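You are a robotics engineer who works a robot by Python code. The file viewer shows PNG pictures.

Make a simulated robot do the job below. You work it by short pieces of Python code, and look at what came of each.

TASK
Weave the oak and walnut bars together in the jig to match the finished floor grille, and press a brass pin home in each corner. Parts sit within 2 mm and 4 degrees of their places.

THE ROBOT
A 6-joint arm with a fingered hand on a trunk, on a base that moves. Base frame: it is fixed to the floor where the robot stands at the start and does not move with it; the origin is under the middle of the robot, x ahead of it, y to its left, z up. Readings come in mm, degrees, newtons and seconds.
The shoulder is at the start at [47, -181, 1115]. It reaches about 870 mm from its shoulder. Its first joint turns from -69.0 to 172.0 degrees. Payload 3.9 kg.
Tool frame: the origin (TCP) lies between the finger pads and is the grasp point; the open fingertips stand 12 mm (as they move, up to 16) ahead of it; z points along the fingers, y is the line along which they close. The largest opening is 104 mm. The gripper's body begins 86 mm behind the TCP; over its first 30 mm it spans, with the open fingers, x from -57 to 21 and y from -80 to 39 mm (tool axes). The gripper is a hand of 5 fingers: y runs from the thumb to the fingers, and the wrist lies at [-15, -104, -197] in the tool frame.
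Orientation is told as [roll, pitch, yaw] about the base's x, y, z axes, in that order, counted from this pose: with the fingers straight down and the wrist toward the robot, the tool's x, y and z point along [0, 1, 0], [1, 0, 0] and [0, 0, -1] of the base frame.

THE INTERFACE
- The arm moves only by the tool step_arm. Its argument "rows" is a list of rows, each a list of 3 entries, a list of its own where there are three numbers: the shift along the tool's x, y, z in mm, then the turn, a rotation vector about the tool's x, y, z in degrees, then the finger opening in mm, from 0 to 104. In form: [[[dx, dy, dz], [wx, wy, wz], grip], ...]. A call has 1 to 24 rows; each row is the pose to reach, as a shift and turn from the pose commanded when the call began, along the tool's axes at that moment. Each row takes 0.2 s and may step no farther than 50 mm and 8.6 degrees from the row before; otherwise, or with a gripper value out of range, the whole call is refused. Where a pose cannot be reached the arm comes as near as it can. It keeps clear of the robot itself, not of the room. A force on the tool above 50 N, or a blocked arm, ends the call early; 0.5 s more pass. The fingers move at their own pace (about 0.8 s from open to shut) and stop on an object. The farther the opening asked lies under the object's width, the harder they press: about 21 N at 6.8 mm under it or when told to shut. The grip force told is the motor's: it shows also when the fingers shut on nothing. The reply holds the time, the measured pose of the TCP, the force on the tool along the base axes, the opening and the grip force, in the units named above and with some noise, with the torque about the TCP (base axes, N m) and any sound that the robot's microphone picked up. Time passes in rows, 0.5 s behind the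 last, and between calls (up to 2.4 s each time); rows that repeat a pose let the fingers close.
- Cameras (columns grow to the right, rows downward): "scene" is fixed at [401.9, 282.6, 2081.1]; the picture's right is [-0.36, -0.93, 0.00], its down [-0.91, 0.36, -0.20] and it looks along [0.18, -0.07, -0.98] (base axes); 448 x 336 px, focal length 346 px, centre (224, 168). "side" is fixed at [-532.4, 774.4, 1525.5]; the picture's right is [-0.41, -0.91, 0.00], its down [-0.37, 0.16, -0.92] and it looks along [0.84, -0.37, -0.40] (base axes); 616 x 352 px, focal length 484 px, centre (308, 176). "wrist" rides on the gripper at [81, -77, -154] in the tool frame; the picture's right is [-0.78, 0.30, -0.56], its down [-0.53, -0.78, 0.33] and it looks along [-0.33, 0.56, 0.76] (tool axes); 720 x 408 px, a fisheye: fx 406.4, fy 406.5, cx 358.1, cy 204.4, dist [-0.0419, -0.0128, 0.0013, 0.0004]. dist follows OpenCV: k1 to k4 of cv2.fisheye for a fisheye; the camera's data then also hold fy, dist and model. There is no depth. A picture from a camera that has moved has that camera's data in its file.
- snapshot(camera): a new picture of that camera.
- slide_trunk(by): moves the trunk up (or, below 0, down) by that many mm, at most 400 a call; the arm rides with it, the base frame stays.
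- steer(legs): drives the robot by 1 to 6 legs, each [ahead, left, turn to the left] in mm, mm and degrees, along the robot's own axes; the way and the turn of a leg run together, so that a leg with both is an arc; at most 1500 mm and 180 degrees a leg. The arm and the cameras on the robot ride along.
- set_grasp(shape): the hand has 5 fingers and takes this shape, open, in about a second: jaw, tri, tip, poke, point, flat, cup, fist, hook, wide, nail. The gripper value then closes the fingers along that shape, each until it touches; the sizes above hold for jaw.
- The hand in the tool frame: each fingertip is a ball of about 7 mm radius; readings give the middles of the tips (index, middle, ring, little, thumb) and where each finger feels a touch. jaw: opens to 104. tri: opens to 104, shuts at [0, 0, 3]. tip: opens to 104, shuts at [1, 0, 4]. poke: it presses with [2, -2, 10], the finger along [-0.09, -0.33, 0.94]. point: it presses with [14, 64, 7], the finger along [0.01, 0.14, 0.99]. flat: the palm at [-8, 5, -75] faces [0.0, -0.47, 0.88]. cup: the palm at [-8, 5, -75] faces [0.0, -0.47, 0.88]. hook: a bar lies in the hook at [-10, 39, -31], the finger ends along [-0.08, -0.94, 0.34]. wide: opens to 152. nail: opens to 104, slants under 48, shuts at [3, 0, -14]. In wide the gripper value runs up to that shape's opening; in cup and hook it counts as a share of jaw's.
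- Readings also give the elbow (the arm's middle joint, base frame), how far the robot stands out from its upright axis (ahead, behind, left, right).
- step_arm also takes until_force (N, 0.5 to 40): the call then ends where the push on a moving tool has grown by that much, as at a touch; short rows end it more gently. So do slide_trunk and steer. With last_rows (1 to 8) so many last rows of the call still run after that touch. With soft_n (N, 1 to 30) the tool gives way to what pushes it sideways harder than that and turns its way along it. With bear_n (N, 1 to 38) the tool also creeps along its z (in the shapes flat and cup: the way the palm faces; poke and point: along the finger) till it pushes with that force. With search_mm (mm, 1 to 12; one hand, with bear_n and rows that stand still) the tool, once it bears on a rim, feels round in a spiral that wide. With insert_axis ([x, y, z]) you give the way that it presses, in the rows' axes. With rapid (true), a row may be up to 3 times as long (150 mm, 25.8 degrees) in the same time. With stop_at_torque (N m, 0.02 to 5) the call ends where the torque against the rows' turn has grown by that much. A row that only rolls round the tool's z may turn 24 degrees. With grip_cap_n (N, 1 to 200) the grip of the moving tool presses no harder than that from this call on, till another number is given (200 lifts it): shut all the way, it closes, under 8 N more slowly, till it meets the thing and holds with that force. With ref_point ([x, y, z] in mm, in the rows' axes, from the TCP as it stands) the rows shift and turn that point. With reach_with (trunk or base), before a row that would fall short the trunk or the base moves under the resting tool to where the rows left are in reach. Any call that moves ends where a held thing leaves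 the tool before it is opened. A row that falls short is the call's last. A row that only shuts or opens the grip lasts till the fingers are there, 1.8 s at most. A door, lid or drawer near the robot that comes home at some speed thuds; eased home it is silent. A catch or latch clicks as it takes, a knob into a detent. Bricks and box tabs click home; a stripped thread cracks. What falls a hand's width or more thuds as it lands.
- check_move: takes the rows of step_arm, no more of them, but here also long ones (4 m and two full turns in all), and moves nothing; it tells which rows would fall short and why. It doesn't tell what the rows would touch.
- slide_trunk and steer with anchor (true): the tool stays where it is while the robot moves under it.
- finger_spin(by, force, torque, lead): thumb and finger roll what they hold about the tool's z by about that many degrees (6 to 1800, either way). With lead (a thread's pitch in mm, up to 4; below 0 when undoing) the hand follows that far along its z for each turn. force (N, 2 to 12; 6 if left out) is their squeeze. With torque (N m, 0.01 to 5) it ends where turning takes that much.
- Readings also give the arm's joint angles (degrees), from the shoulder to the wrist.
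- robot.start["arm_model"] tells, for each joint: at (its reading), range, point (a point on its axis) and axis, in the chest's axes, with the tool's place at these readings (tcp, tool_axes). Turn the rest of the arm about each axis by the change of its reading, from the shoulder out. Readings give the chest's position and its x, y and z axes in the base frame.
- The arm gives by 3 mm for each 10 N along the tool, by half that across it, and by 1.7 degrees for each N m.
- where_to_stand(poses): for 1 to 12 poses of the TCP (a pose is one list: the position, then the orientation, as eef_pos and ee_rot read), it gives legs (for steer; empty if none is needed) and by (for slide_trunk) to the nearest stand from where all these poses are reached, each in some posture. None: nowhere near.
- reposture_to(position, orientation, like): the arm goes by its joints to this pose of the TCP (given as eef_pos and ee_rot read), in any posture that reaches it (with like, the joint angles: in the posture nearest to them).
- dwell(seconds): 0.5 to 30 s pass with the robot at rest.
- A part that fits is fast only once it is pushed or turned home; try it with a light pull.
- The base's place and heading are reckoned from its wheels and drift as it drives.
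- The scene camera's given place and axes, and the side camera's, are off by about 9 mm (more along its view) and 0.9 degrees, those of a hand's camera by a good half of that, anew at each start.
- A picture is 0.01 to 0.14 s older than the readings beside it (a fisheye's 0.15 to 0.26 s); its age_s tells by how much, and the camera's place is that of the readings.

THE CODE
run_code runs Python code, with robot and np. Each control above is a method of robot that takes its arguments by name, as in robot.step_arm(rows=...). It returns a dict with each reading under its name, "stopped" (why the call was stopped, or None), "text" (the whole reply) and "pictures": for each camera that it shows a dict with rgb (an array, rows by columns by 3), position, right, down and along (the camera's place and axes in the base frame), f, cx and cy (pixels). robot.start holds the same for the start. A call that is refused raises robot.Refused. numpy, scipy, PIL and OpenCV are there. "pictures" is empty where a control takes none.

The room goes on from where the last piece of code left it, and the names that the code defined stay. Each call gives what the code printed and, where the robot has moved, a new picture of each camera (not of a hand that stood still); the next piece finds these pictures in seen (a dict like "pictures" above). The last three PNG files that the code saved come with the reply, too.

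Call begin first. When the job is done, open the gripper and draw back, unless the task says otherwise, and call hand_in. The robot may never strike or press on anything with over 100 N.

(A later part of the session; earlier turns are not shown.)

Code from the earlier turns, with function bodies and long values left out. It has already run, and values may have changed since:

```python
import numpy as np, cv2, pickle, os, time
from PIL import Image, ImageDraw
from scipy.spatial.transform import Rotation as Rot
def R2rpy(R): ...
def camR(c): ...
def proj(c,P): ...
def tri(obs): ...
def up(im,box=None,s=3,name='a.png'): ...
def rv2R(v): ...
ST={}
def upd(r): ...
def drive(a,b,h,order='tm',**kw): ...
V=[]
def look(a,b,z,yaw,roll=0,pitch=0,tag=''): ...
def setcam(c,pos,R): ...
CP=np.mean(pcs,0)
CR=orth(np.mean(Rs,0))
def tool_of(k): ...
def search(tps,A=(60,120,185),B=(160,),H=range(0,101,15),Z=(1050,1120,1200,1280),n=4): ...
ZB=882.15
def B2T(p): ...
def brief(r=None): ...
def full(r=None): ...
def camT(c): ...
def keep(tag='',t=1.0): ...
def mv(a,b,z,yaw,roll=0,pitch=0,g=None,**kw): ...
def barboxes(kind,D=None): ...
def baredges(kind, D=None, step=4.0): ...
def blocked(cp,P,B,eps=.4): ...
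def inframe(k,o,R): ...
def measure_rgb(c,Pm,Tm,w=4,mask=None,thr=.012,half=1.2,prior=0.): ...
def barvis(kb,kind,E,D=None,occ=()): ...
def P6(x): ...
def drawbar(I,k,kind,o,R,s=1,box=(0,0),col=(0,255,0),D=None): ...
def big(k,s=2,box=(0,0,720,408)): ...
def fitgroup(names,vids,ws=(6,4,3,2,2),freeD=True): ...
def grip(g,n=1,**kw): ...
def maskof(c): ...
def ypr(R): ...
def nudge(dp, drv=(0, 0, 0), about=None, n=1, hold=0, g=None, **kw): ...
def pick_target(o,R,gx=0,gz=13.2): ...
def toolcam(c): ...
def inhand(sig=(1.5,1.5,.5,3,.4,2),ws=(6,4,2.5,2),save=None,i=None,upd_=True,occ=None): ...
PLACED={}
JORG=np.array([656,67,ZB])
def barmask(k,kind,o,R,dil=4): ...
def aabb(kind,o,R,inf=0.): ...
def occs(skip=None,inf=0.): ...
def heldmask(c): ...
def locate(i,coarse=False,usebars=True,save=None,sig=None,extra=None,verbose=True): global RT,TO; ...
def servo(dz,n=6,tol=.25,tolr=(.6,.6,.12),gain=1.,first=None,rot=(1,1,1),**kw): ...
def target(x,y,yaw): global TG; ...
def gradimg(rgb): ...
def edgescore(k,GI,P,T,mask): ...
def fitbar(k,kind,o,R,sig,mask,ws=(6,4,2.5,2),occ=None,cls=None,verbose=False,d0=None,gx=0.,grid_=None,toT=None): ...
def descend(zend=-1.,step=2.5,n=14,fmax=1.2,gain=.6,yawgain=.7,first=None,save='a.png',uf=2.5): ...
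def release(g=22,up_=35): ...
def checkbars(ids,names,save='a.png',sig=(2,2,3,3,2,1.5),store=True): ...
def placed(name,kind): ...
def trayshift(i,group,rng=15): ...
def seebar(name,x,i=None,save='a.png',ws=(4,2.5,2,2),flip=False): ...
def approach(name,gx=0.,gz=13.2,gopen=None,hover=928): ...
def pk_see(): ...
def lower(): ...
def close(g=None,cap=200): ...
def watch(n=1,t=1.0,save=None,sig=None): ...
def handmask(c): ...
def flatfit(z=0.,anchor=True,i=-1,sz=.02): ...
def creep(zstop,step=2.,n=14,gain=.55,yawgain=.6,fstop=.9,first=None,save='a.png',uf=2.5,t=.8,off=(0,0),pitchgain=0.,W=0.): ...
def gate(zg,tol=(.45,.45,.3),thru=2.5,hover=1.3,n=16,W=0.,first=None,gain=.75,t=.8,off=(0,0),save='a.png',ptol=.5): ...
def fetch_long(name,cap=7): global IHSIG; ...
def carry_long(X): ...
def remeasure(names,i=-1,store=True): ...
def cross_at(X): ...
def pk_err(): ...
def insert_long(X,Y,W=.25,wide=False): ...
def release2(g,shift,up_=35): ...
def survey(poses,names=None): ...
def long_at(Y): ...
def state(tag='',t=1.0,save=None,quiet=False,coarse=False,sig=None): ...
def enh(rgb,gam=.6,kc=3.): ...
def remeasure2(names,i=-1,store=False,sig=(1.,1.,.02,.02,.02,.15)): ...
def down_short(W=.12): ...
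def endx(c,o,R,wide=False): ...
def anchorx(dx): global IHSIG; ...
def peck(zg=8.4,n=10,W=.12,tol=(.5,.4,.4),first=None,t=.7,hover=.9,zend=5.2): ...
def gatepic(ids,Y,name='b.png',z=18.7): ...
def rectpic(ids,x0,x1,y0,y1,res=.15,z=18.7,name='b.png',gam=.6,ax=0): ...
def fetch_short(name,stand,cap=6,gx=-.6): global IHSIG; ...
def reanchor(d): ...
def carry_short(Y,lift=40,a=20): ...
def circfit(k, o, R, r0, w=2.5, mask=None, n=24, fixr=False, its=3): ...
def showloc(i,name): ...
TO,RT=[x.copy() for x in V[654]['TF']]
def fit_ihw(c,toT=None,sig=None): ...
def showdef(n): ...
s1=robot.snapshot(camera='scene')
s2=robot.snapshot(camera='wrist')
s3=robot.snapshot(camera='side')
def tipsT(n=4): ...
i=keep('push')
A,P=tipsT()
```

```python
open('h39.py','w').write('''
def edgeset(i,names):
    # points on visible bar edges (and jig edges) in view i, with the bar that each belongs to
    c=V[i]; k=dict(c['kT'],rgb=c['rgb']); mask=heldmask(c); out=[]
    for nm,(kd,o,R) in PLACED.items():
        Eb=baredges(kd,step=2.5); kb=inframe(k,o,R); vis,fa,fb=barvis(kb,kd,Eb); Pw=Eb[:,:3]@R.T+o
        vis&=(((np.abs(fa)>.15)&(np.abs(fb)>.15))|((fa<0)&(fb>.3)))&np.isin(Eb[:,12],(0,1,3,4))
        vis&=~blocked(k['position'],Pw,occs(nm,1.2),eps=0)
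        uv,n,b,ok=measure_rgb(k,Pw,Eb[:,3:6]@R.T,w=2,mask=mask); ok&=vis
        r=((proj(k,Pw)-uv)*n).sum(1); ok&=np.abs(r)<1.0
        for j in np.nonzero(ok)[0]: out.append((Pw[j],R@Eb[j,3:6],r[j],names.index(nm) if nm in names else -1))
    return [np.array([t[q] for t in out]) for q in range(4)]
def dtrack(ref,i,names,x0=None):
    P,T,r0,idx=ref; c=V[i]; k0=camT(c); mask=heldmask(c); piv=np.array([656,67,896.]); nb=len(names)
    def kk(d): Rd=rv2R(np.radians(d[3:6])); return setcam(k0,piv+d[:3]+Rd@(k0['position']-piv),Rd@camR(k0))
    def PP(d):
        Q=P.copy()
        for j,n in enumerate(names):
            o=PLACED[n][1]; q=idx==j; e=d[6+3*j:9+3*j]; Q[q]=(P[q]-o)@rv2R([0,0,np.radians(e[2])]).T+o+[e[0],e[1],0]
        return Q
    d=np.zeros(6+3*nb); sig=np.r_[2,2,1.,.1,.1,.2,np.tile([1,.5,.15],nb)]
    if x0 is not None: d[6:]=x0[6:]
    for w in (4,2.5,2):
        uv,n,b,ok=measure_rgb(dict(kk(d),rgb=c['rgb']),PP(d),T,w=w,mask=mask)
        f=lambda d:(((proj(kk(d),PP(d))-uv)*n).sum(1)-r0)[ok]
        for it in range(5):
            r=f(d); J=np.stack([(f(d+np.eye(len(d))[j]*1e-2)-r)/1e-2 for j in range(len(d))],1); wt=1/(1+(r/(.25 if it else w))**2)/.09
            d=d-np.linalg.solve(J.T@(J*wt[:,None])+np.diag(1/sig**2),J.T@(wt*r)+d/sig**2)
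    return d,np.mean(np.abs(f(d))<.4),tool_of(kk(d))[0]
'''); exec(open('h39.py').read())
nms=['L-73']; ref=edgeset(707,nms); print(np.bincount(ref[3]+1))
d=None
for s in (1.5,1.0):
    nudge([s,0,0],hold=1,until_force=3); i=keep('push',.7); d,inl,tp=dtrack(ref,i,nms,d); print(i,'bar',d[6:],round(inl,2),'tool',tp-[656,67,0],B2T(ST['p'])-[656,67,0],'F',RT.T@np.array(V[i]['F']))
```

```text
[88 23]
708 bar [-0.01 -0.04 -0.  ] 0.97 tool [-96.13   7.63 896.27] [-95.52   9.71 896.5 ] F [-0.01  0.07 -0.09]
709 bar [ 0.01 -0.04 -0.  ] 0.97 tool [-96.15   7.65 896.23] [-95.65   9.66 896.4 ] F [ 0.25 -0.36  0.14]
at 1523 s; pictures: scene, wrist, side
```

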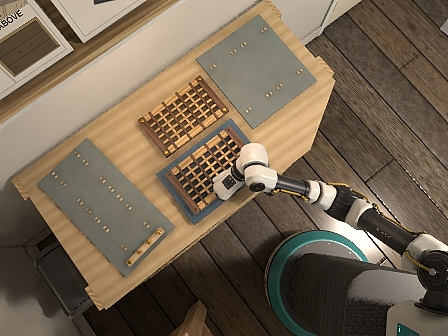

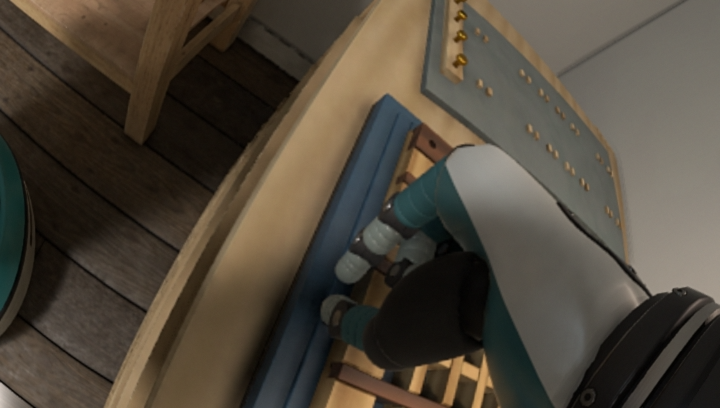

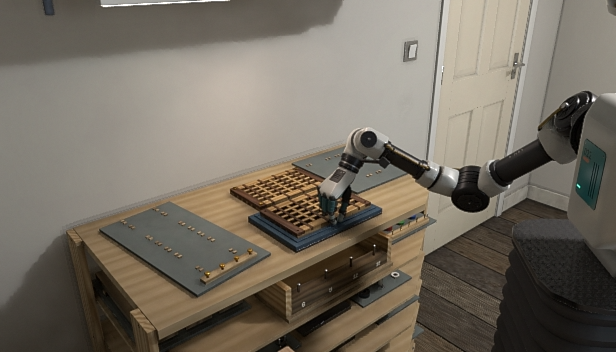

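```python
for it in range(9):
    r=nudge([.6,0,0],hold=1); i=keep('push',.7); d,inl,tp=dtrack(ref,i,nms,d); F=RT.T@np.array(V[i]['F'])
    print(i,'bar',d[6:],round(inl,2),'tool',tp-[656,67,0],'F',F)
    if d[6]>.45 or F[0]<-1.5 or inl<.7: break
up(V[-1]['rgb'],(240,90,480,408),3.5,'a.png')
```

```text
710 bar [-0.05 -0.02 -0.03] 1.0 tool [-95.51   6.75 896.59] F [ 0.48 -0.23 -0.08]
711 bar [-0.05 -0.01  0.02] 0.96 tool [-94.82   7.42 895.63] F [ 0.09  0.1  -0.01]
712 bar [-0.11  0.03 -0.05] 0.98 tool [-94.29   7.97 895.75] F [-0.21 -0.01 -0.24]
713 bar [-2.84 -0.02  0.1 ] 0.96 tool [-93.09   7.75 896.  ] F [-0.36 -0.24  0.12]
714 bar [-3.98 -0.   -0.08] 0.95 tool [-93.13   7.74 895.99] F [-0.16 -0.12 -0.19]
715 bar [-4.09 -0.05 -0.17] 0.93 tool [-91.96   7.73 896.03] F [-1.17  0.11 -0.26]
716 bar [-3.9  -0.04 -0.17] 0.95 tool [-92.04   7.71 896.02] F [-1.57  0.13  0.11]
at 1532 s; pictures: scene, wrist, side, a.png
```

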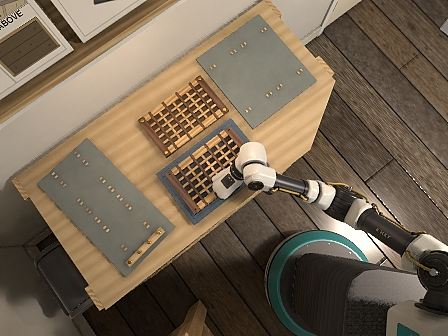

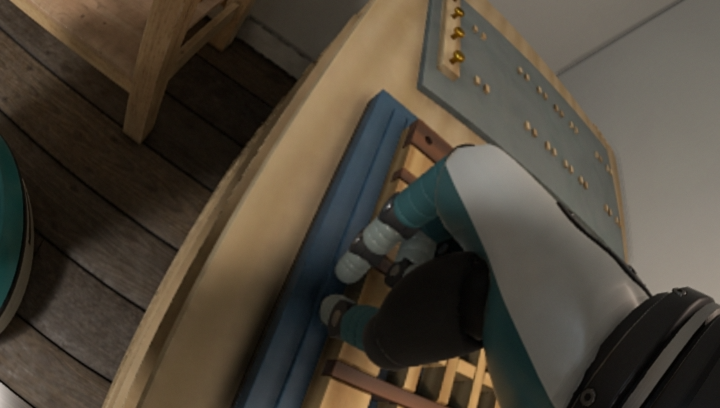

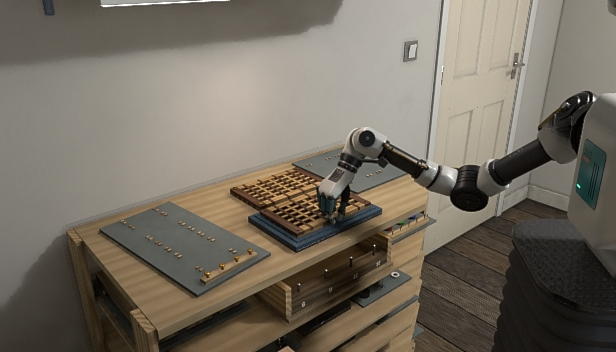

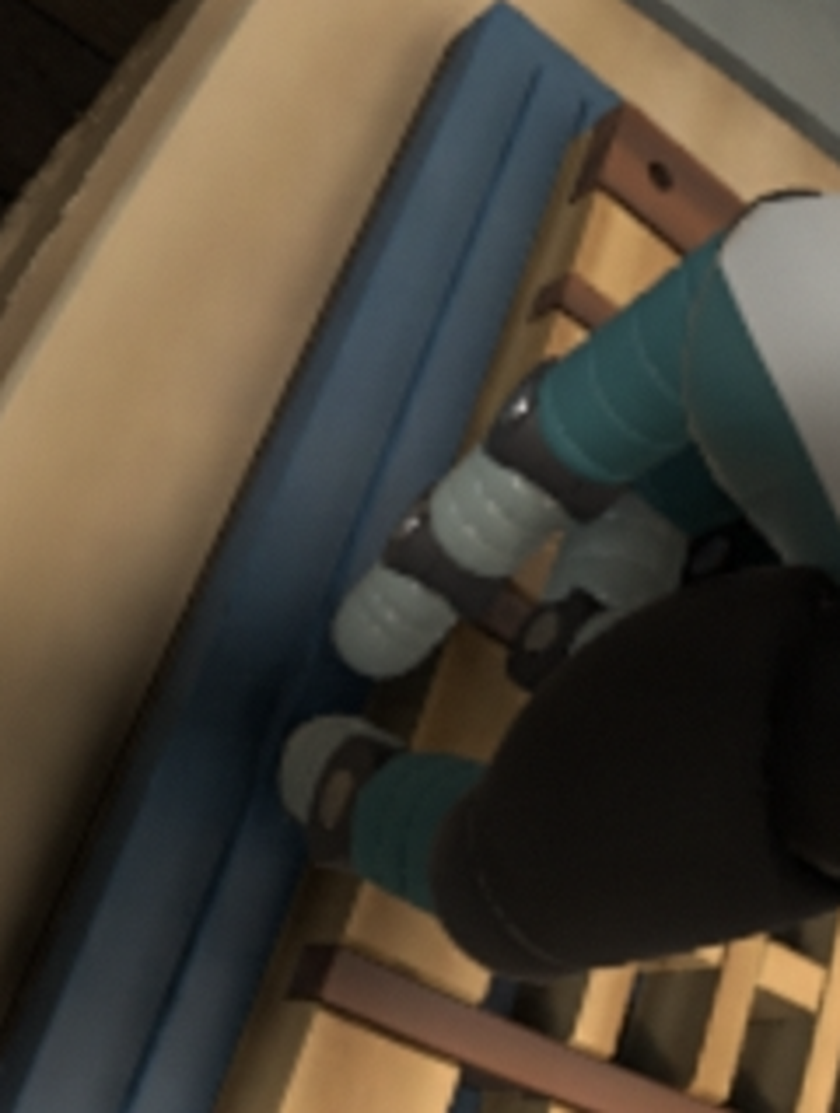

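```python
nudge([-5,0,0],n=2); nudge([0,0,50],n=3); grip(28,n=2)
drive(30,-55,44)
ids=survey([(656+10,67+5,965,88),(656+10,67+75,965,88),(656+30,67-40,965,75)],['L-73','W128','W-128','L73','W30','W-30','O0'])
```

```text
L-73 free [ 0.88 -0.82  0.26] rot [-0.01  0.05  0.01] n334 1.00 | flat [ 0.9  -0.71] 0.01 1.0
W128 free [ 0.72  1.21 -0.64] rot [-0.06 -0.22 -0.18] n338 0.83 | flat [0.67 0.77] -0.09 0.8
W-128 free [ 0.5  -0.37 -0.02] rot [-0.04  0.03 -0.18] n4 1.00 | flat [ 0.51 -0.37] -0.18 1.0
L73 free [-0.09 -0.57  1.07] rot [-0.49 -0.11 -0.22] n156 0.83 | flat [ 0.53 -0.33] 0.07 0.92
W30 free [ 0.88 -0.09  0.31] rot [ 0.52 -0.45 -0.24] n210 0.70 | flat [ 0.75 -0.13] -0.06 0.76
W-30 free [ 0.41 -0.55  2.38] rot [0.6  1.36 0.08] n183 0.60 | flat [ 0.78 -0.07] -0.11 0.84
O0 free [-0.27  0.07  0.08] rot [ 0.07 -0.23  0.02] n170 0.91 | flat [-0.34  0.07] 0.09 0.92
at 1543 s; pictures: scene, wrist, side, a.png
```

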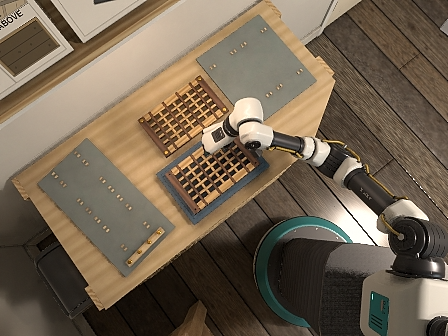

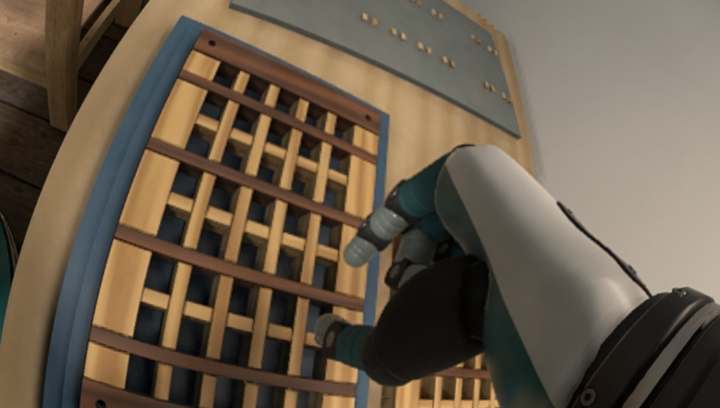

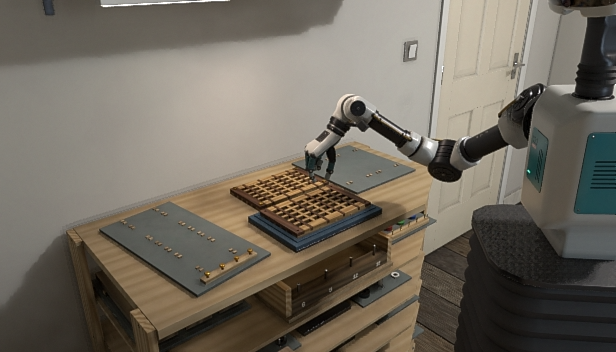

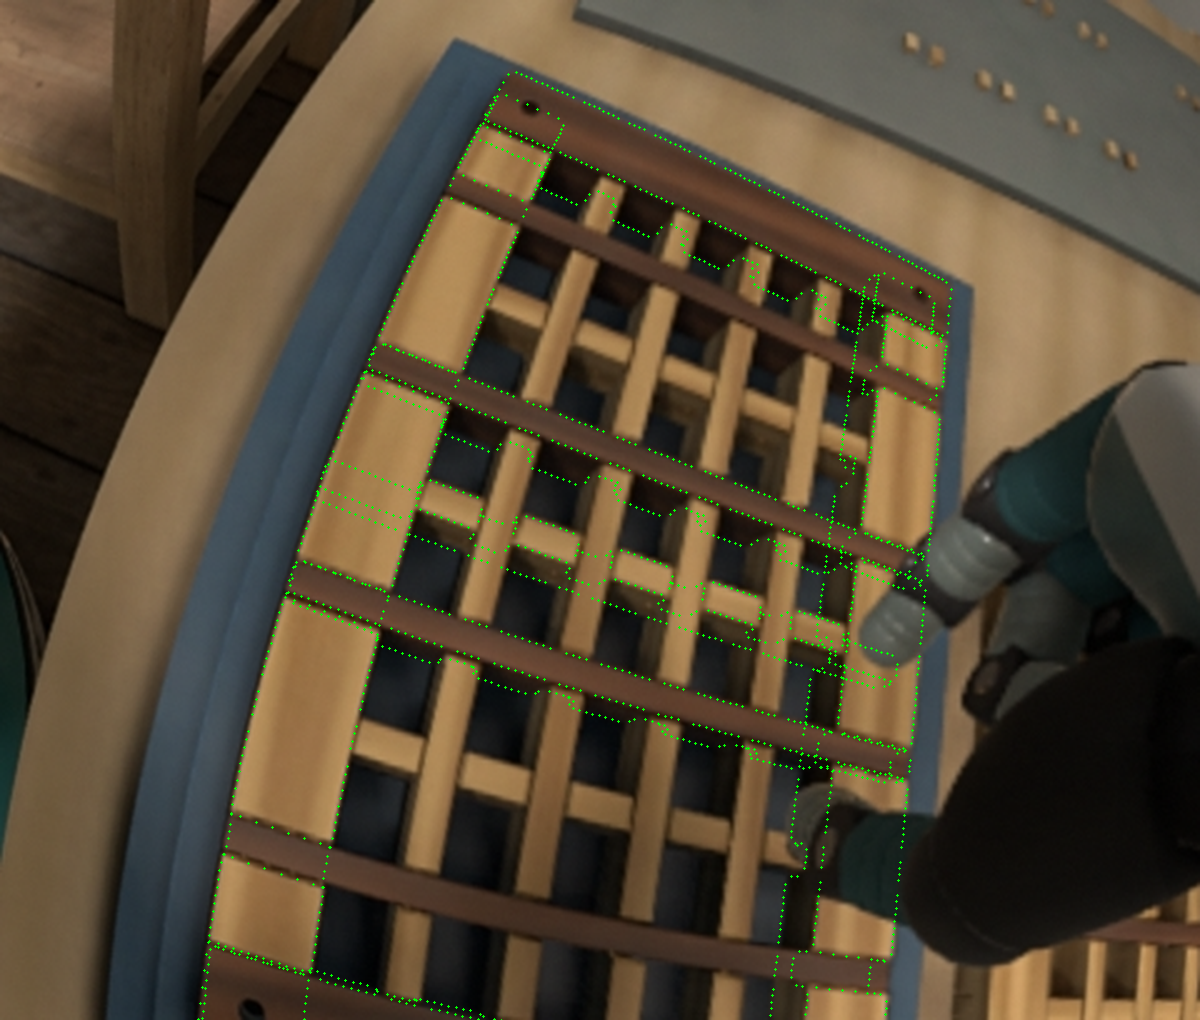

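```python
def cornerview(sx,sy,z=935,stand=None):
    X,Y=73*sx+82,128*sy+77
    if stand is None: stand=(min(20+X,130),min(Y-55,130),44)
    mv(*B2T(ST['p'])[:2],965,88); drive(*stand)
    i=look(656+X,67+Y,z,88); k=locate(i,coarse=True); print('cam',k['position']-[656+73*sx,67+128*sy,0]); return i
def cornerpic(i,sx,sy,z=896.8,half=14,res=.05):
    c=V[i]; k=c['kT']; n=int(2*half/res); u=(np.arange(n)+.5)*res-half
    XX,YY=np.meshgrid(-u,-u,indexing='ij'); P=np.stack([656+73*sx+XX,67+128*sy+YY,0*XX+z],-1); uv=proj(k,P).astype('f4')
    im=cv2.remap(c['rgb'],uv[...,0],uv[...,1],cv2.INTER_CUBIC).astype(float); im=(np.clip(im/200,0,1)**.55*255).astype('u1')
    I=Image.fromarray(im); dr=ImageDraw.Draw(I)
    for t in range(-10,11,2): dr.line([n/2+t/res,n-12,n/2+t/res,n],fill=(255,255,255)); dr.line([0,n/2+t/res,12,n/2+t/res],fill=(255,255,255))
    return I
CV={}
CV[(-1,-1)]=cornerview(-1,-1); CV[(1,-1)]=cornerview(1,-1)
I=Image.new('RGB',(1120,560))
for j,s in enumerate([(-1,-1),(1,-1)]): I.paste(cornerpic(CV[s],*s),(560*j,0))
I.save('a.png')
```

```text
locate 720 d [-0.41  0.39 -1.18 -0.02  0.01  0.08] n 43 609 inl 0.95 sd [0.03 0.06 0.09 0.02]
cam [  -4.28    4.67 1093.75]
locate 721 d [-0.38  1.22  0.14  0.03  0.01 -0.15] n 32 578 inl 0.94 sd [0.03 0.05 0.08 0.02]
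cam [  -3.65    3.24 1093.14]
at 1552 s; pictures: scene, wrist, side, a.png
```

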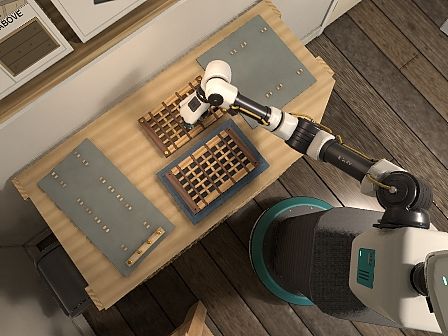

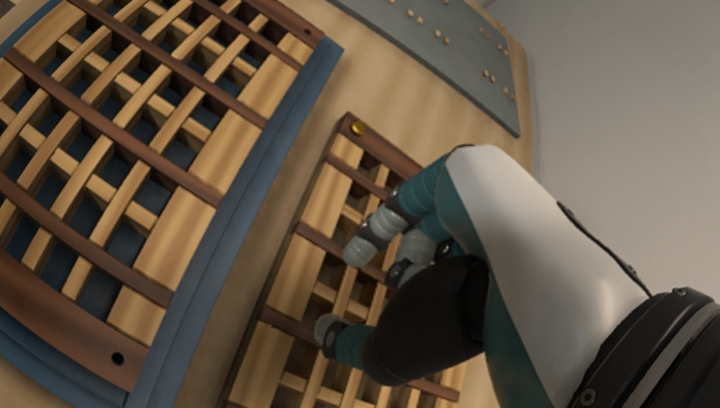

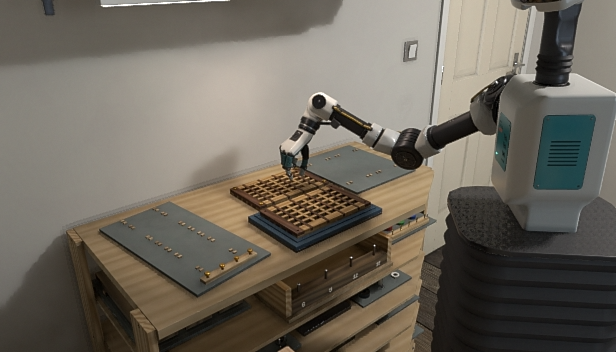

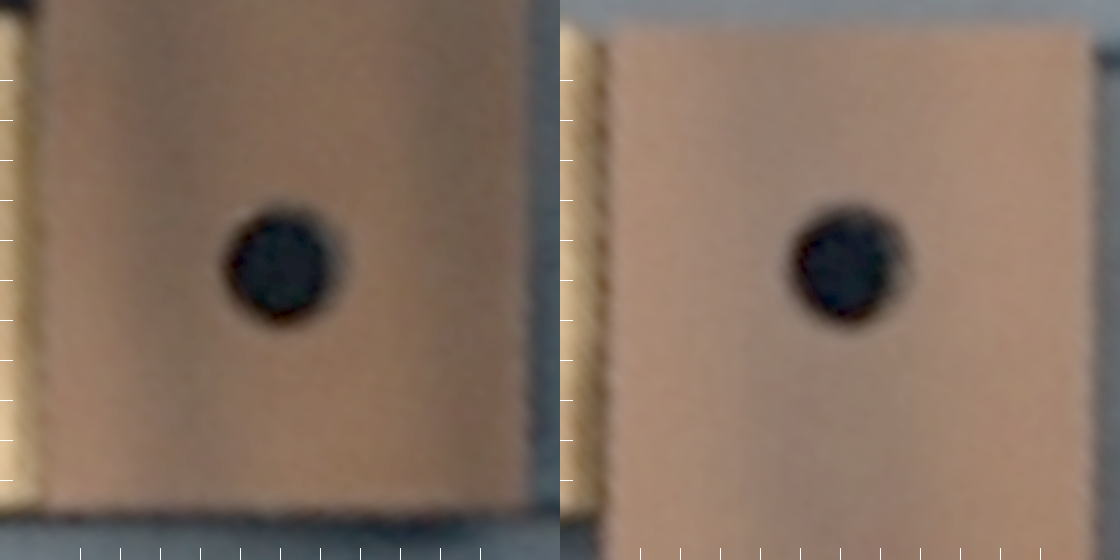

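```python
CV[(1,1)]=cornerview(1,1); CV[(-1,1)]=cornerview(-1,1)
I=Image.new('RGB',(1120,560))
for j,s in enumerate([(-1,1),(1,1)]): I.paste(cornerpic(CV[s],*s),(560*j,0))
I.save('a.png'); full()
```

```text
locate 722 d [-1.79 -3.67 -0.84 -0.03 -0.01 -0.04] n 14 77 inl 0.99 sd [0.26 0.11 0.47 0.12]
cam [  -4.36   -0.81 1094.38]
locate 723 d [-0.41 -0.95 -0.57 -0.05  0.02  0.01] n 21 55 inl 1.0 sd [0.23 0.12 0.84 0.11]
cam [  -1.34    1.64 1092.63]
t 1561.2 T [666.   271.53 932.9 ] rpy [ 0.1  -0.2  88.18] F [ 0.5 -0.1 -0.2] M [-0.   -0.03  0.  ] w 27.6 ff 0.1 stop None {'mean force': [0.04, 0.06, -0.11]}
  q [37.3, 28.0, 0.0, 86.4, 52.9, -94.1, -38.2] base [ 25.66 128.49  43.58] cz 1238.7 elbow [ 415.6   30.3 1013.9]
at 1561 s; pictures: scene, wrist, side, a.png
```

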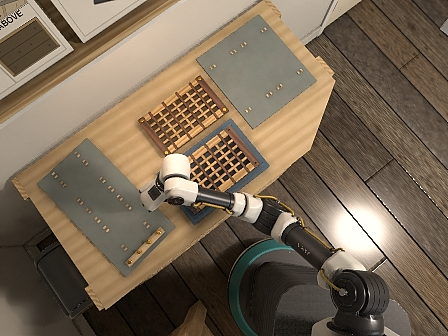

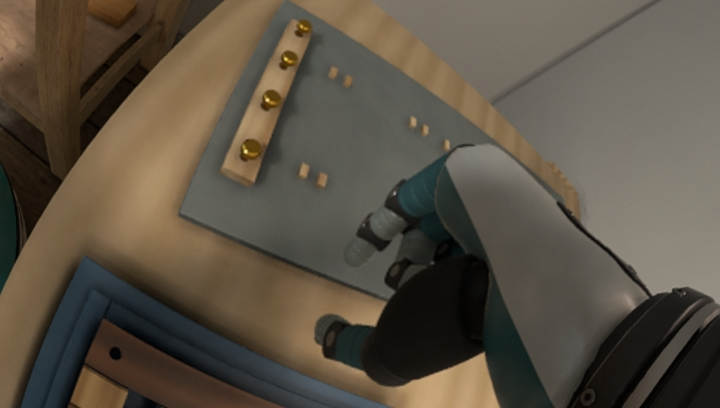

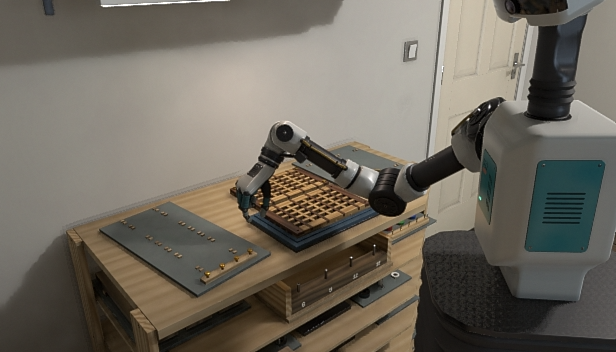

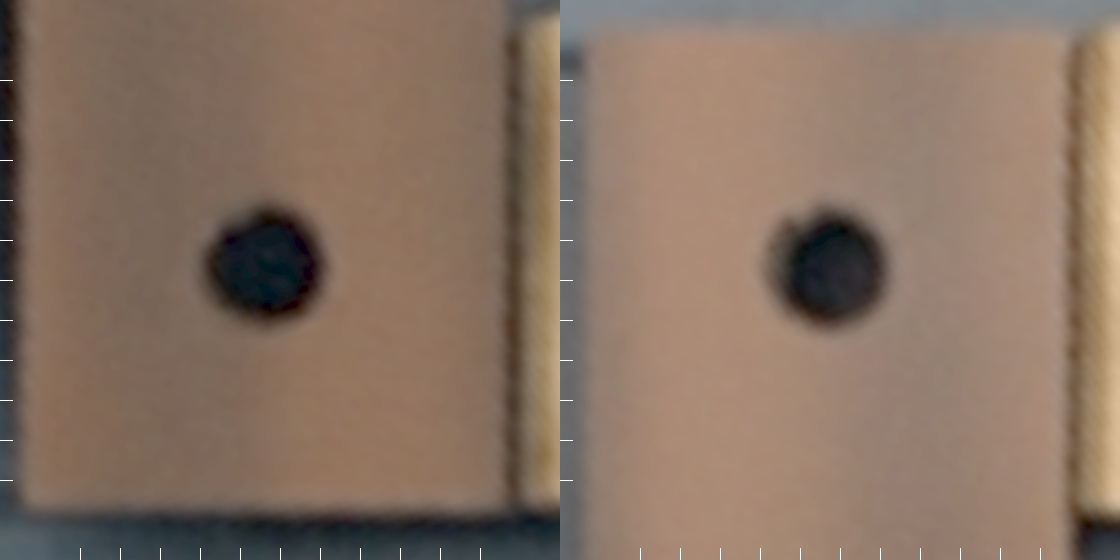

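```python
for yaw in (90,70,45,10):
    print(yaw); search([(603,338,890,yaw),(583,467,890,yaw),(603,338,950,yaw),(583,467,950,yaw)],A=(-80,-20,40),B=(60,130),H=(44,58,72),Z=(1240,),n=2)
ids=[723]
for p in [(660,330,925,88),(620,300,925,80),(640,380,925,88),(660,400,925,70),(620,360,925,60)]:
    i=look(*p)
    if i is not None: ids.append(i)
print(ids); up(V[ids[-1]]['rgb'],(0,0,480,408),2.5,'a.png'); up(V[ids[-3]]['rgb'],(0,0,480,408),2.5,'b.png')
```

```text
90
   25.6 (-20, 60, 58, 1240) [{'m': 32, 'j': 4, 'sg': 82, 'body': 110, 'tab': 69}, {'m': 37, 'j': 1, 'sg': 59, 'body': 103, 'tab': 117}, {'m': 26, 'j': 4, 'sg': 80, 'body': 125, 'tab': 87}]
   24.8 (-20, 130, 58, 1240) [{'m': 38, 'j': 4, 'sg': 72, 'body': 135, 'tab': 80}, {'m': 32, 'j': 4, 'sg': 84, 'body': 95, 'tab': 80}, {'m': 33, 'j': 4, 'sg': 64, 'body': 153, 'tab': 103}]
70
   33.7 (-80, 130, 58, 1240) [{'m': 42, 'j': 4, 'sg': 75, 'body': 133, 'tab': 103}, {'m': 42, 'j': 4, 'sg': 75, 'body': 106, 'tab': 131}, {'m': 36, 'j': 4, 'sg': 69, 'body': 148, 'tab': 100}]
   28.8 (-20, 60, 58, 1240) [{'m': 37, 'j': 4, 'sg': 93, 'body': 90, 'tab': 80}, {'m': 34, 'j': 1, 'sg': 83, 'body': 78, 'tab': 111}, {'m': 29, 'j': 4, 'sg': 85, 'body': 107, 'tab': 66}]
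45
   33.8 (-80, 130, 58, 1240) [{'m': 42, 'j': 4, 'sg': 85, 'body': 110, 'tab': 125}, {'m': 39, 'j': 1, 'sg': 93, 'body': 82, 'tab': 157}, {'m': 34, 'j': 4, 'sg': 75, 'body': 127, 'tab': 107}]
   28.7 (-80, 60, 58, 1240) [{'m': 42, 'j': 4, 'sg': 94, 'body': 93, 'tab': 139}, {'m': 33, 'j': 1, 'sg': 61, 'body': 96, 'tab': 161}, {'m': 33, 'j': 4, 'sg': 91, 'body': 107, 'tab': 125}]
10
   23.3 (-80, 60, 72, 1240) [{'m': 31, 'j': 4, 'sg': 76, 'body': 117, 'tab': 109}, {'m': 39, 'j': 4, 'sg': 76, 'body': 103, 'tab': 159}, {'m': 23, 'j': 4, 'sg': 65, 'body': 135, 'tab': 91}]
   23.2 (-80, 130, 58, 1240) [{'m': 32, 'j': 4, 'sg': 95, 'body': 76, 'tab': 155}, {'m': 32, 'j': 1, 'sg': 86, 'body': 69, 'tab': 182}, {'m': 23, 'j': 4, 'sg': 88, 'body': 93, 'tab': 137}]
[723, 724, 725, 726, 727, 728]
at 1572 s; pictures: scene, wrist, side, a.png, b.png
```

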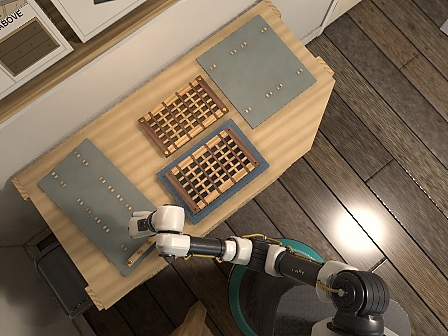

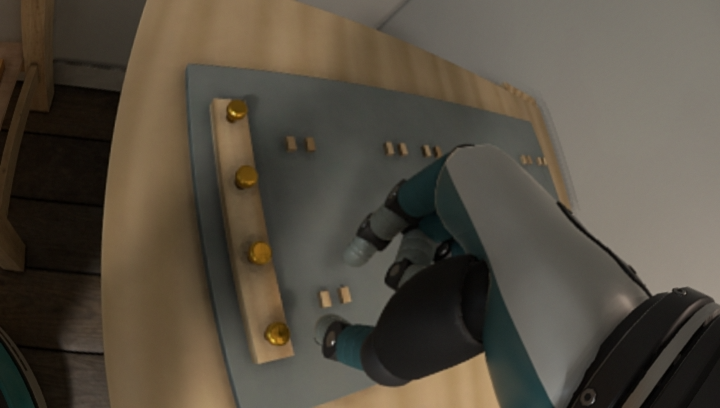

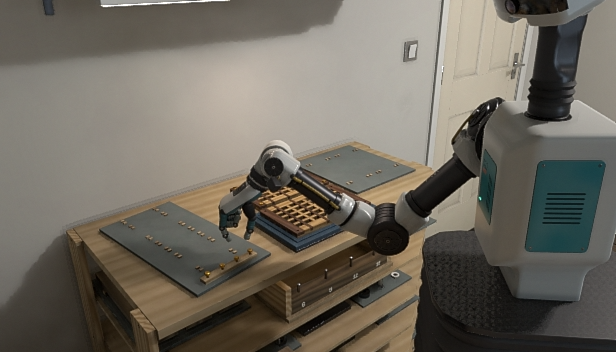

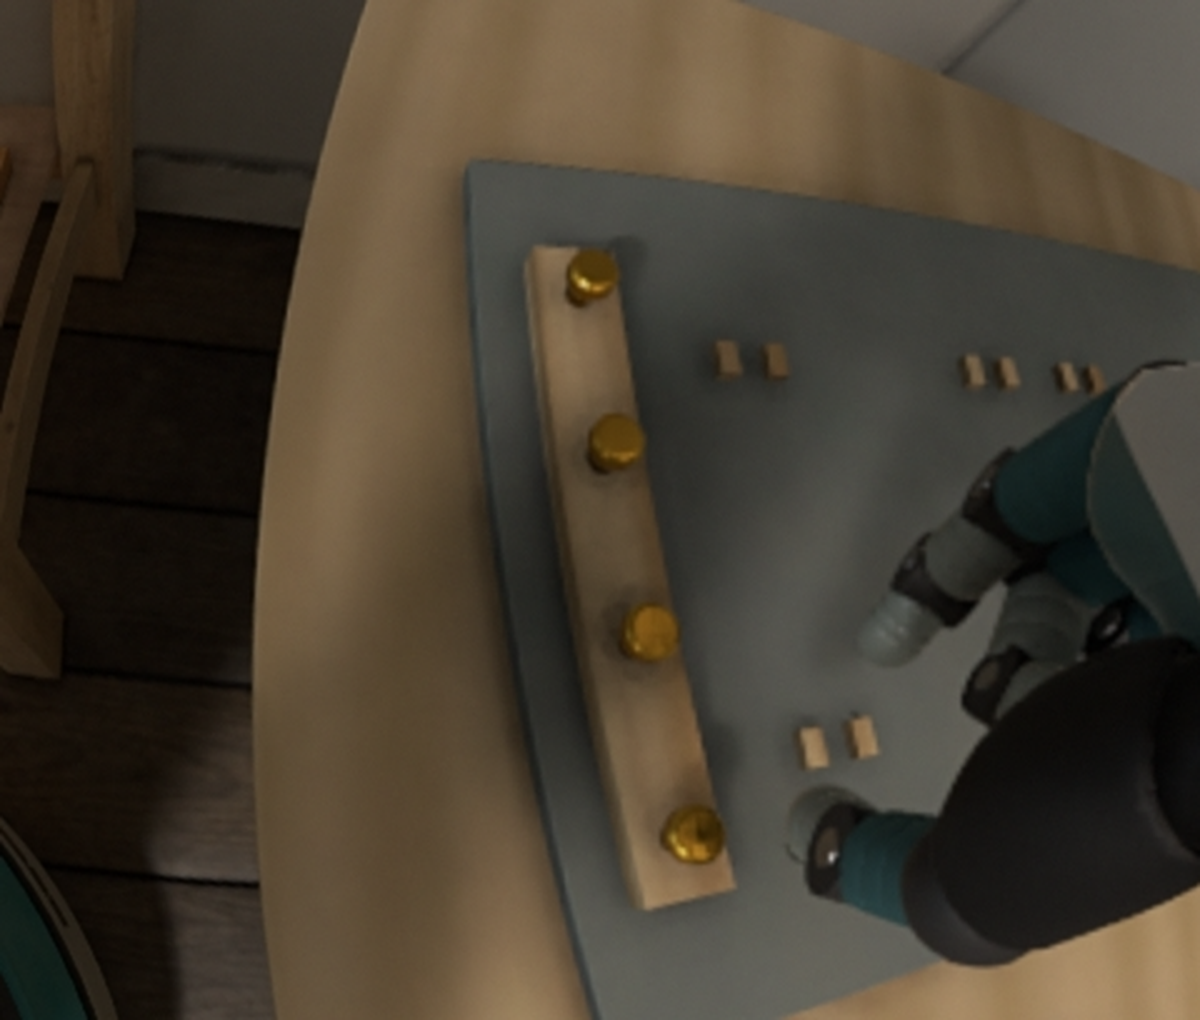

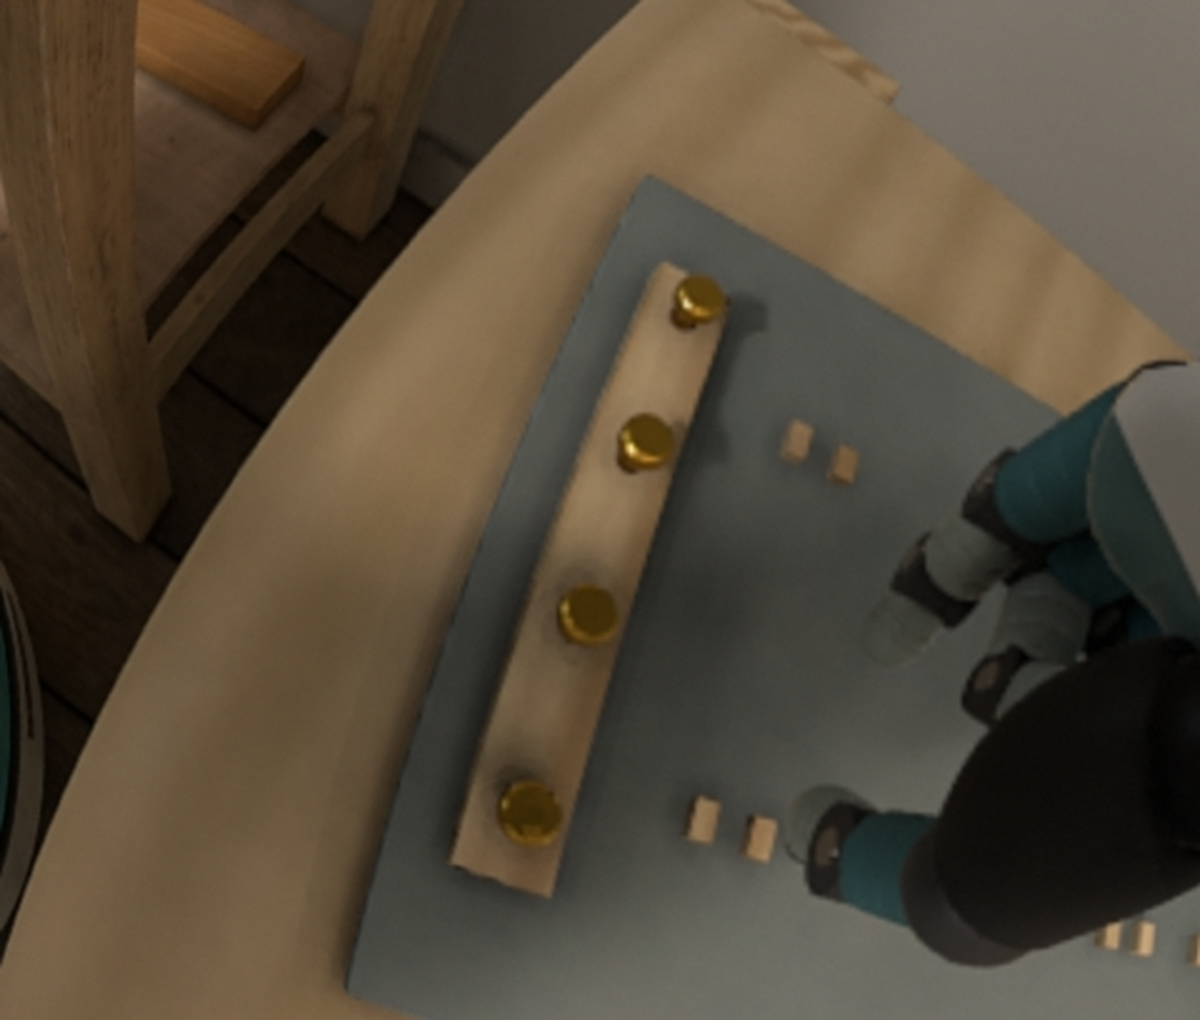

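```python
def brassmask(rgb):
    f=cv2.GaussianBlur(rgb.astype('f4'),(0,0),.6); R_,G_,B_=f[...,0],f[...,1],f[...,2]
    return (B_<.36*R_)&(G_>.55*R_)&(R_>25)
PIN=[np.array(p,float) for p in [(603,338,889),(596,381,889),(590,424,889),(583,467,889)]]
def blob(k,rgb,P,rad=22):
    uv=proj(k,P); m=brassmask(rgb).astype('u1'); m=cv2.morphologyEx(m,cv2.MORPH_CLOSE,np.ones((3,3),'u1'))
    n,lab,st,ce=cv2.connectedComponentsWithStats(m); best=None
    for j in range(1,n):
        dd=np.linalg.norm(ce[j]-uv)
        if st[j,4]>40 and dd<rad and (best is None or dd<best[0]): best=(dd,ce[j],st[j,4])
    return best
for j,P in enumerate(PIN):
    obs=[]
    for i in ids:
        k=camT(V[i]); b=blob(k,V[i]['rgb'],P)
        if b: obs.append((k,b[1]))
    p,e=tri(obs); print(j,p,np.round(e,1)); PIN[j]=p
I=Image.new('RGB',(1500,1000))
for a,i in enumerate(ids):
    for j,P in enumerate(PIN):
        uv=proj(camT(V[i]),P); x,y=np.round(uv).astype(int)
        im=Image.fromarray((np.clip(V[i]['rgb']/200.,0,1)**.7*255).astype('u1')).crop((x-20,y-20,x+20,y+20)).resize((250,250),Image.BICUBIC); I.paste(im,(250*a,250*j))
I.save('a.png')
```

```text
0 [598.57 339.1  886.17] [1.6 2.1 0.9 1.7 1.  1.4]
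1 [592.45 382.53 886.19] [1.4 1.8 0.9 1.7 1.7 2. ]
2 [586.41 426.5  885.33] [1.  1.8 0.7 1.7 1.6 1.6]
3 [580.29 470.65 884.53] [1.  2.  0.6 1.8 1.5 1.3]
at 1572 s; pictures: a.png
```

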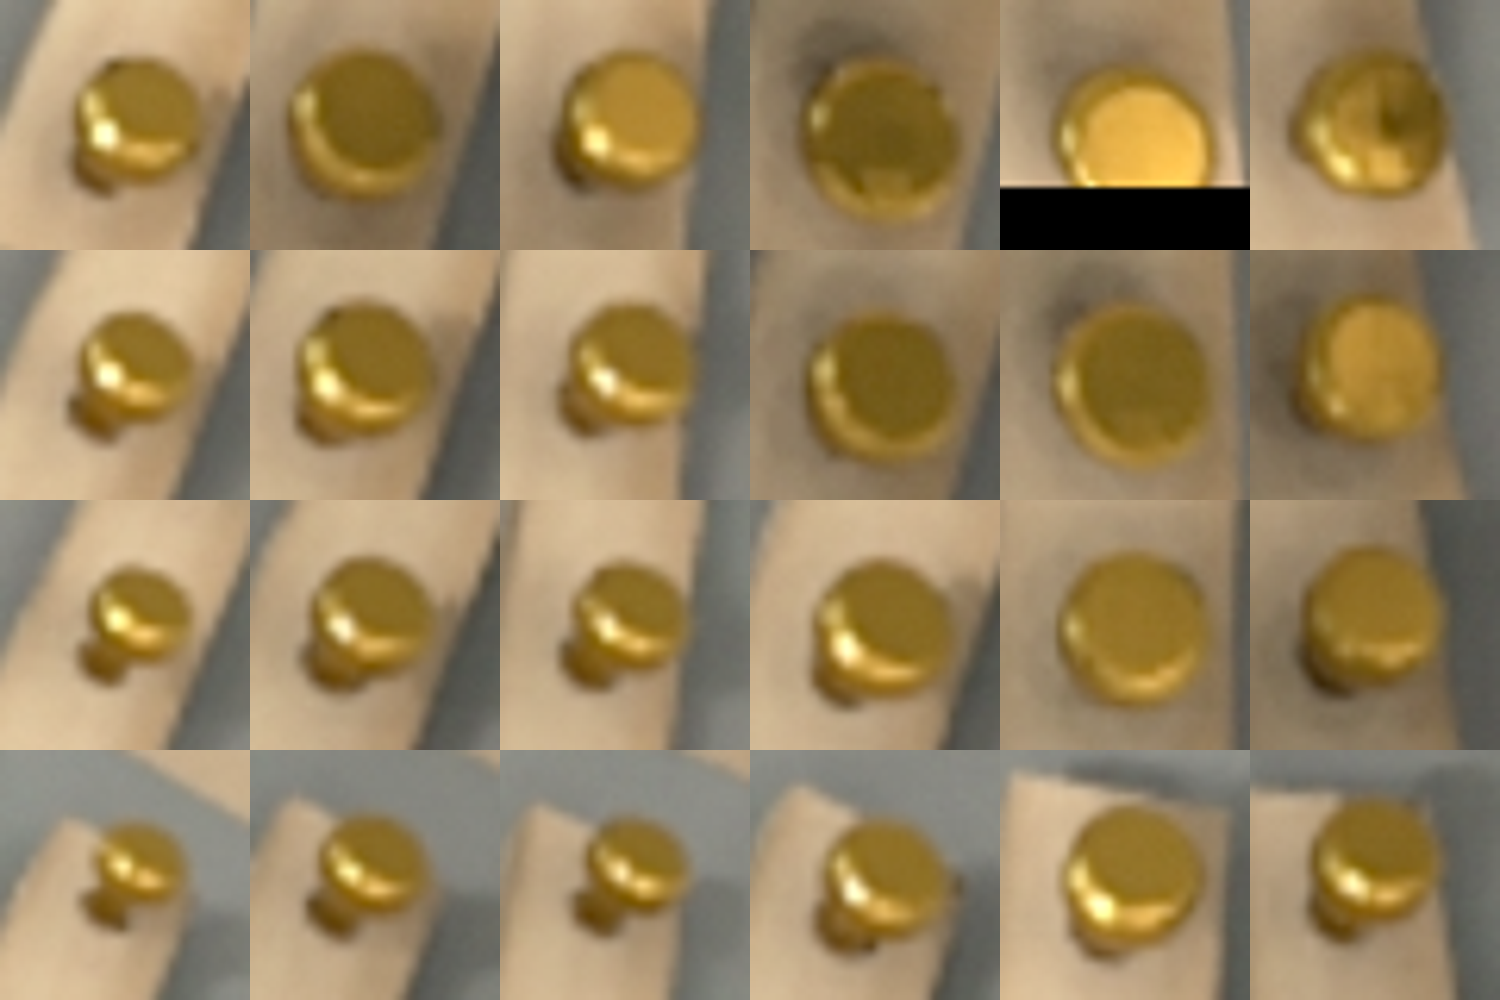

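```python
open('h40.py','w').write('''
from scipy.spatial import ConvexHull
from scipy.ndimage import map_coordinates
from scipy.optimize import least_squares
PG=dict(rh=6.,h=4.,f=1.,rs=2.6,L=17.,ch=.8)
_th=np.arange(48)*2*np.pi/48; _C=np.c_[np.cos(_th),np.sin(_th),0*_th]
def pinparts(g,L=None):
    # origin: middle of the head's top; z up
    L=g['L'] if L is None else L; f=g['f']
    hd=[_C*(g['rh']-f+f*np.sin(a))+[0,0,-f+f*np.cos(a)] for a in np.radians([0,22,45,68,90])]+[_C*(g['rh']-.4)+[0,0,-g['h']],_C*g['rh']+[0,0,-g['h']+.4]]
    sh=[_C*g['rs']+[0,0,-g['h']],_C*g['rs']+[0,0,-g['h']-L+g['ch']],_C*(g['rs']-g['ch'])+[0,0,-g['h']-L]]
    return np.concatenate(hd),np.concatenate(sh)
def brassness(rgb):
    f=rgb.astype('f4'); return (f[...,0]+f[...,1]-2*f[...,2])/(f[...,0]+f[...,1]+f[...,2]+12)
def pincontour(k,o,R,g,L=None,step=1.5):
    us=[proj(k,P@R.T+o) for P in pinparts(g,L)]; hs=[ConvexHull(u) for u in us]; out=[]
    for j,(u,h) in enumerate(zip(us,hs)):
        v=u[h.vertices]; v=np.r_[v,v[:1]]; s=np.r_[0,np.cumsum(np.linalg.norm(np.diff(v,axis=0),axis=1))]
        for t in np.arange(0,s[-1],step):
            at=lambda t:np.array([np.interp(t%s[-1],s,v[:,0]),np.interp(t%s[-1],s,v[:,1])]); p=at(t); d=at(t+.4)-at(t-.4); n=np.array([d[1],-d[0]])/np.linalg.norm(d)
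            eq=hs[1-j].equations
            if (eq[:,:2]@p+eq[:,2]).max()>1.2: out.append((p,n,j))
    return [np.array([t[q] for t in out]) for q in range(3)]
def pinedges(k,rgb,o,R,g,L=None,w=3,mask=None,thr=.06):
    Bn=brassness(rgb); p,n,part=pincontour(k,o,R,g,L); t=np.arange(-w-1,w+1.01,.25); P=p[:,None]+t[None,:,None]*n[:,None]
    pr=map_coordinates(Bn,[P[...,1],P[...,0]],order=1,mode='nearest'); gr=pr[:,:-8]-pr[:,8:]; tt=t[4:-4]
    j=gr.argmax(1); ok=(gr.max(1)>thr)&(j>0)&(j<len(tt)-1)&(p[:,0]>3)&(p[:,0]<716)&(p[:,1]>3)&(p[:,1]<404)
    wt=np.clip(gr-.7*gr.max(1,keepdims=True),0,None)*(np.abs(tt[None]-tt[j][:,None])<1.3); b=(wt*tt).sum(1)/np.maximum(wt.sum(1),1e-9)
    if mask is not None: ok&=~mask[np.clip(p[:,1].round().astype(int),0,407),np.clip(p[:,0].round().astype(int),0,719)]
    return (p+b[:,None]*n)[ok],n[ok],part[ok],p[ok]
def pinres(k,o,R,g,ms,L=None):
    uv,n,part=ms[:3]; r=np.zeros(len(uv))
    for j,P in enumerate(pinparts(g,L)):
        q=part==j
        if q.any(): r[q]=(n[q]@proj(k,P@R.T+o).T).max(1)-(n[q]*uv[q]).sum(1)
    return r
def pinpic(k,rgb,o,R,g,L=None,half=20,size=250,ms=None):
    x,y=np.round(proj(k,o+R@[0,0,-5])).astype(int); s=size/(2*half)
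    im=Image.fromarray((np.clip(rgb/200.,0,1)**.7*255).astype('u1')).crop((x-half,y-half,x+half,y+half)).resize((size,size),Image.BICUBIC); dr=ImageDraw.Draw(im)
    for u in pincontour(k,o,R,g,L)[0]:
        u=(u+.5-[x-half,y-half])*s; dr.ellipse([u[0]-1,u[1]-1,u[0]+1,u[1]+1],fill=(0,255,0))
    if ms is not None:
        for u in ms[0]:
            u=(u+.5-[x-half,y-half])*s; dr.ellipse([u[0]-1,u[1]-1,u[0]+1,u[1]+1],fill=(255,0,0))
    return im
'''); exec(open('h40.py').read())
I3=np.eye(3); K0=[camT(V[i]) for i in ids]
def unpack(x):
    g=dict(PG,rh=x[0],h=x[1],f=x[2],rs=x[3],ch=0.); L=x[4]; zt=x[5]; os_=[np.r_[x[6+2*j:8+2*j],zt] for j in range(4)]; ks=[]
    for a,k in enumerate(K0):
        d=x[14+6*a:20+6*a]; ks.append(setcam(k,k['position']+d[:3],rv2R(np.radians(d[3:]))@camR(k)))
    return g,L,os_,ks
x0=np.r_[6,4,1,2.6,9,889,np.concatenate([p[:2]+[.3,1.] for p in PIN]),np.zeros(6*len(ids))]; sg=np.r_[2,2,.5,1,4,5,np.full(8,5),np.tile([.7,.7,.5,.12,.12,.15],len(ids))]; x=x0.copy()
for w in (4,3,2,2):
    g,L,os_,ks=unpack(x); MS=[(a,j,pinedges(ks[a],V[ids[a]]['rgb'],os_[j],I3,g,L,w=w)) for a in range(len(ids)) for j in range(4)]
    def f(x):
        g,L,os_,ks=unpack(x); r=np.concatenate([pinres(ks[a],os_[j],I3,g,m,L) for a,j,m in MS if len(m[0])])/.4
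        return np.r_[np.sign(r)*np.sqrt(2*(np.sqrt(1+r*r)-1)),(x-x0)/sg]
    x=least_squares(f,x,diff_step=None,x_scale=sg,max_nfev=8).x
g,L,os_,ks=unpack(x); print(g,L,os_); print(x[14:].reshape(-1,6))
I=Image.new('RGB',(1500,1000))
for a,j,m in MS: I.paste(pinpic(ks[a],V[ids[a]]['rgb'],os_[j],I3,g,L),(250*a,250*j))
I.save('a.png')
```

```text
{'rh': np.float64(6.2442262100272234), 'h': np.float64(3.3908716957510343), 'f': np.float64(0.5026206329056201), 'rs': np.float64(3.025656875172687), 'L': 17.0, 'ch': 0.0} 8.295938049591767 [array([598.28, 338.73, 889.25]), array([592.17, 382.27, 889.25]), array([586.2 , 425.89, 889.25]), array([579.98, 469.57, 889.25])]
[[-0.4  -0.41  0.2  -0.09  0.01  0.07]
 [ 0.65  0.9  -0.28  0.01 -0.08 -0.1 ]
 [-0.09 -0.5   0.02  0.   -0.01 -0.09]
 [-0.47  0.38  0.58  0.07  0.02  0.04]
 [-0.27  0.49 -0.23  0.03  0.03  0.07]
 [ 0.64 -0.73 -0.3   0.01 -0.07  0.02]]
at 1572 s; pictures: a.png
```

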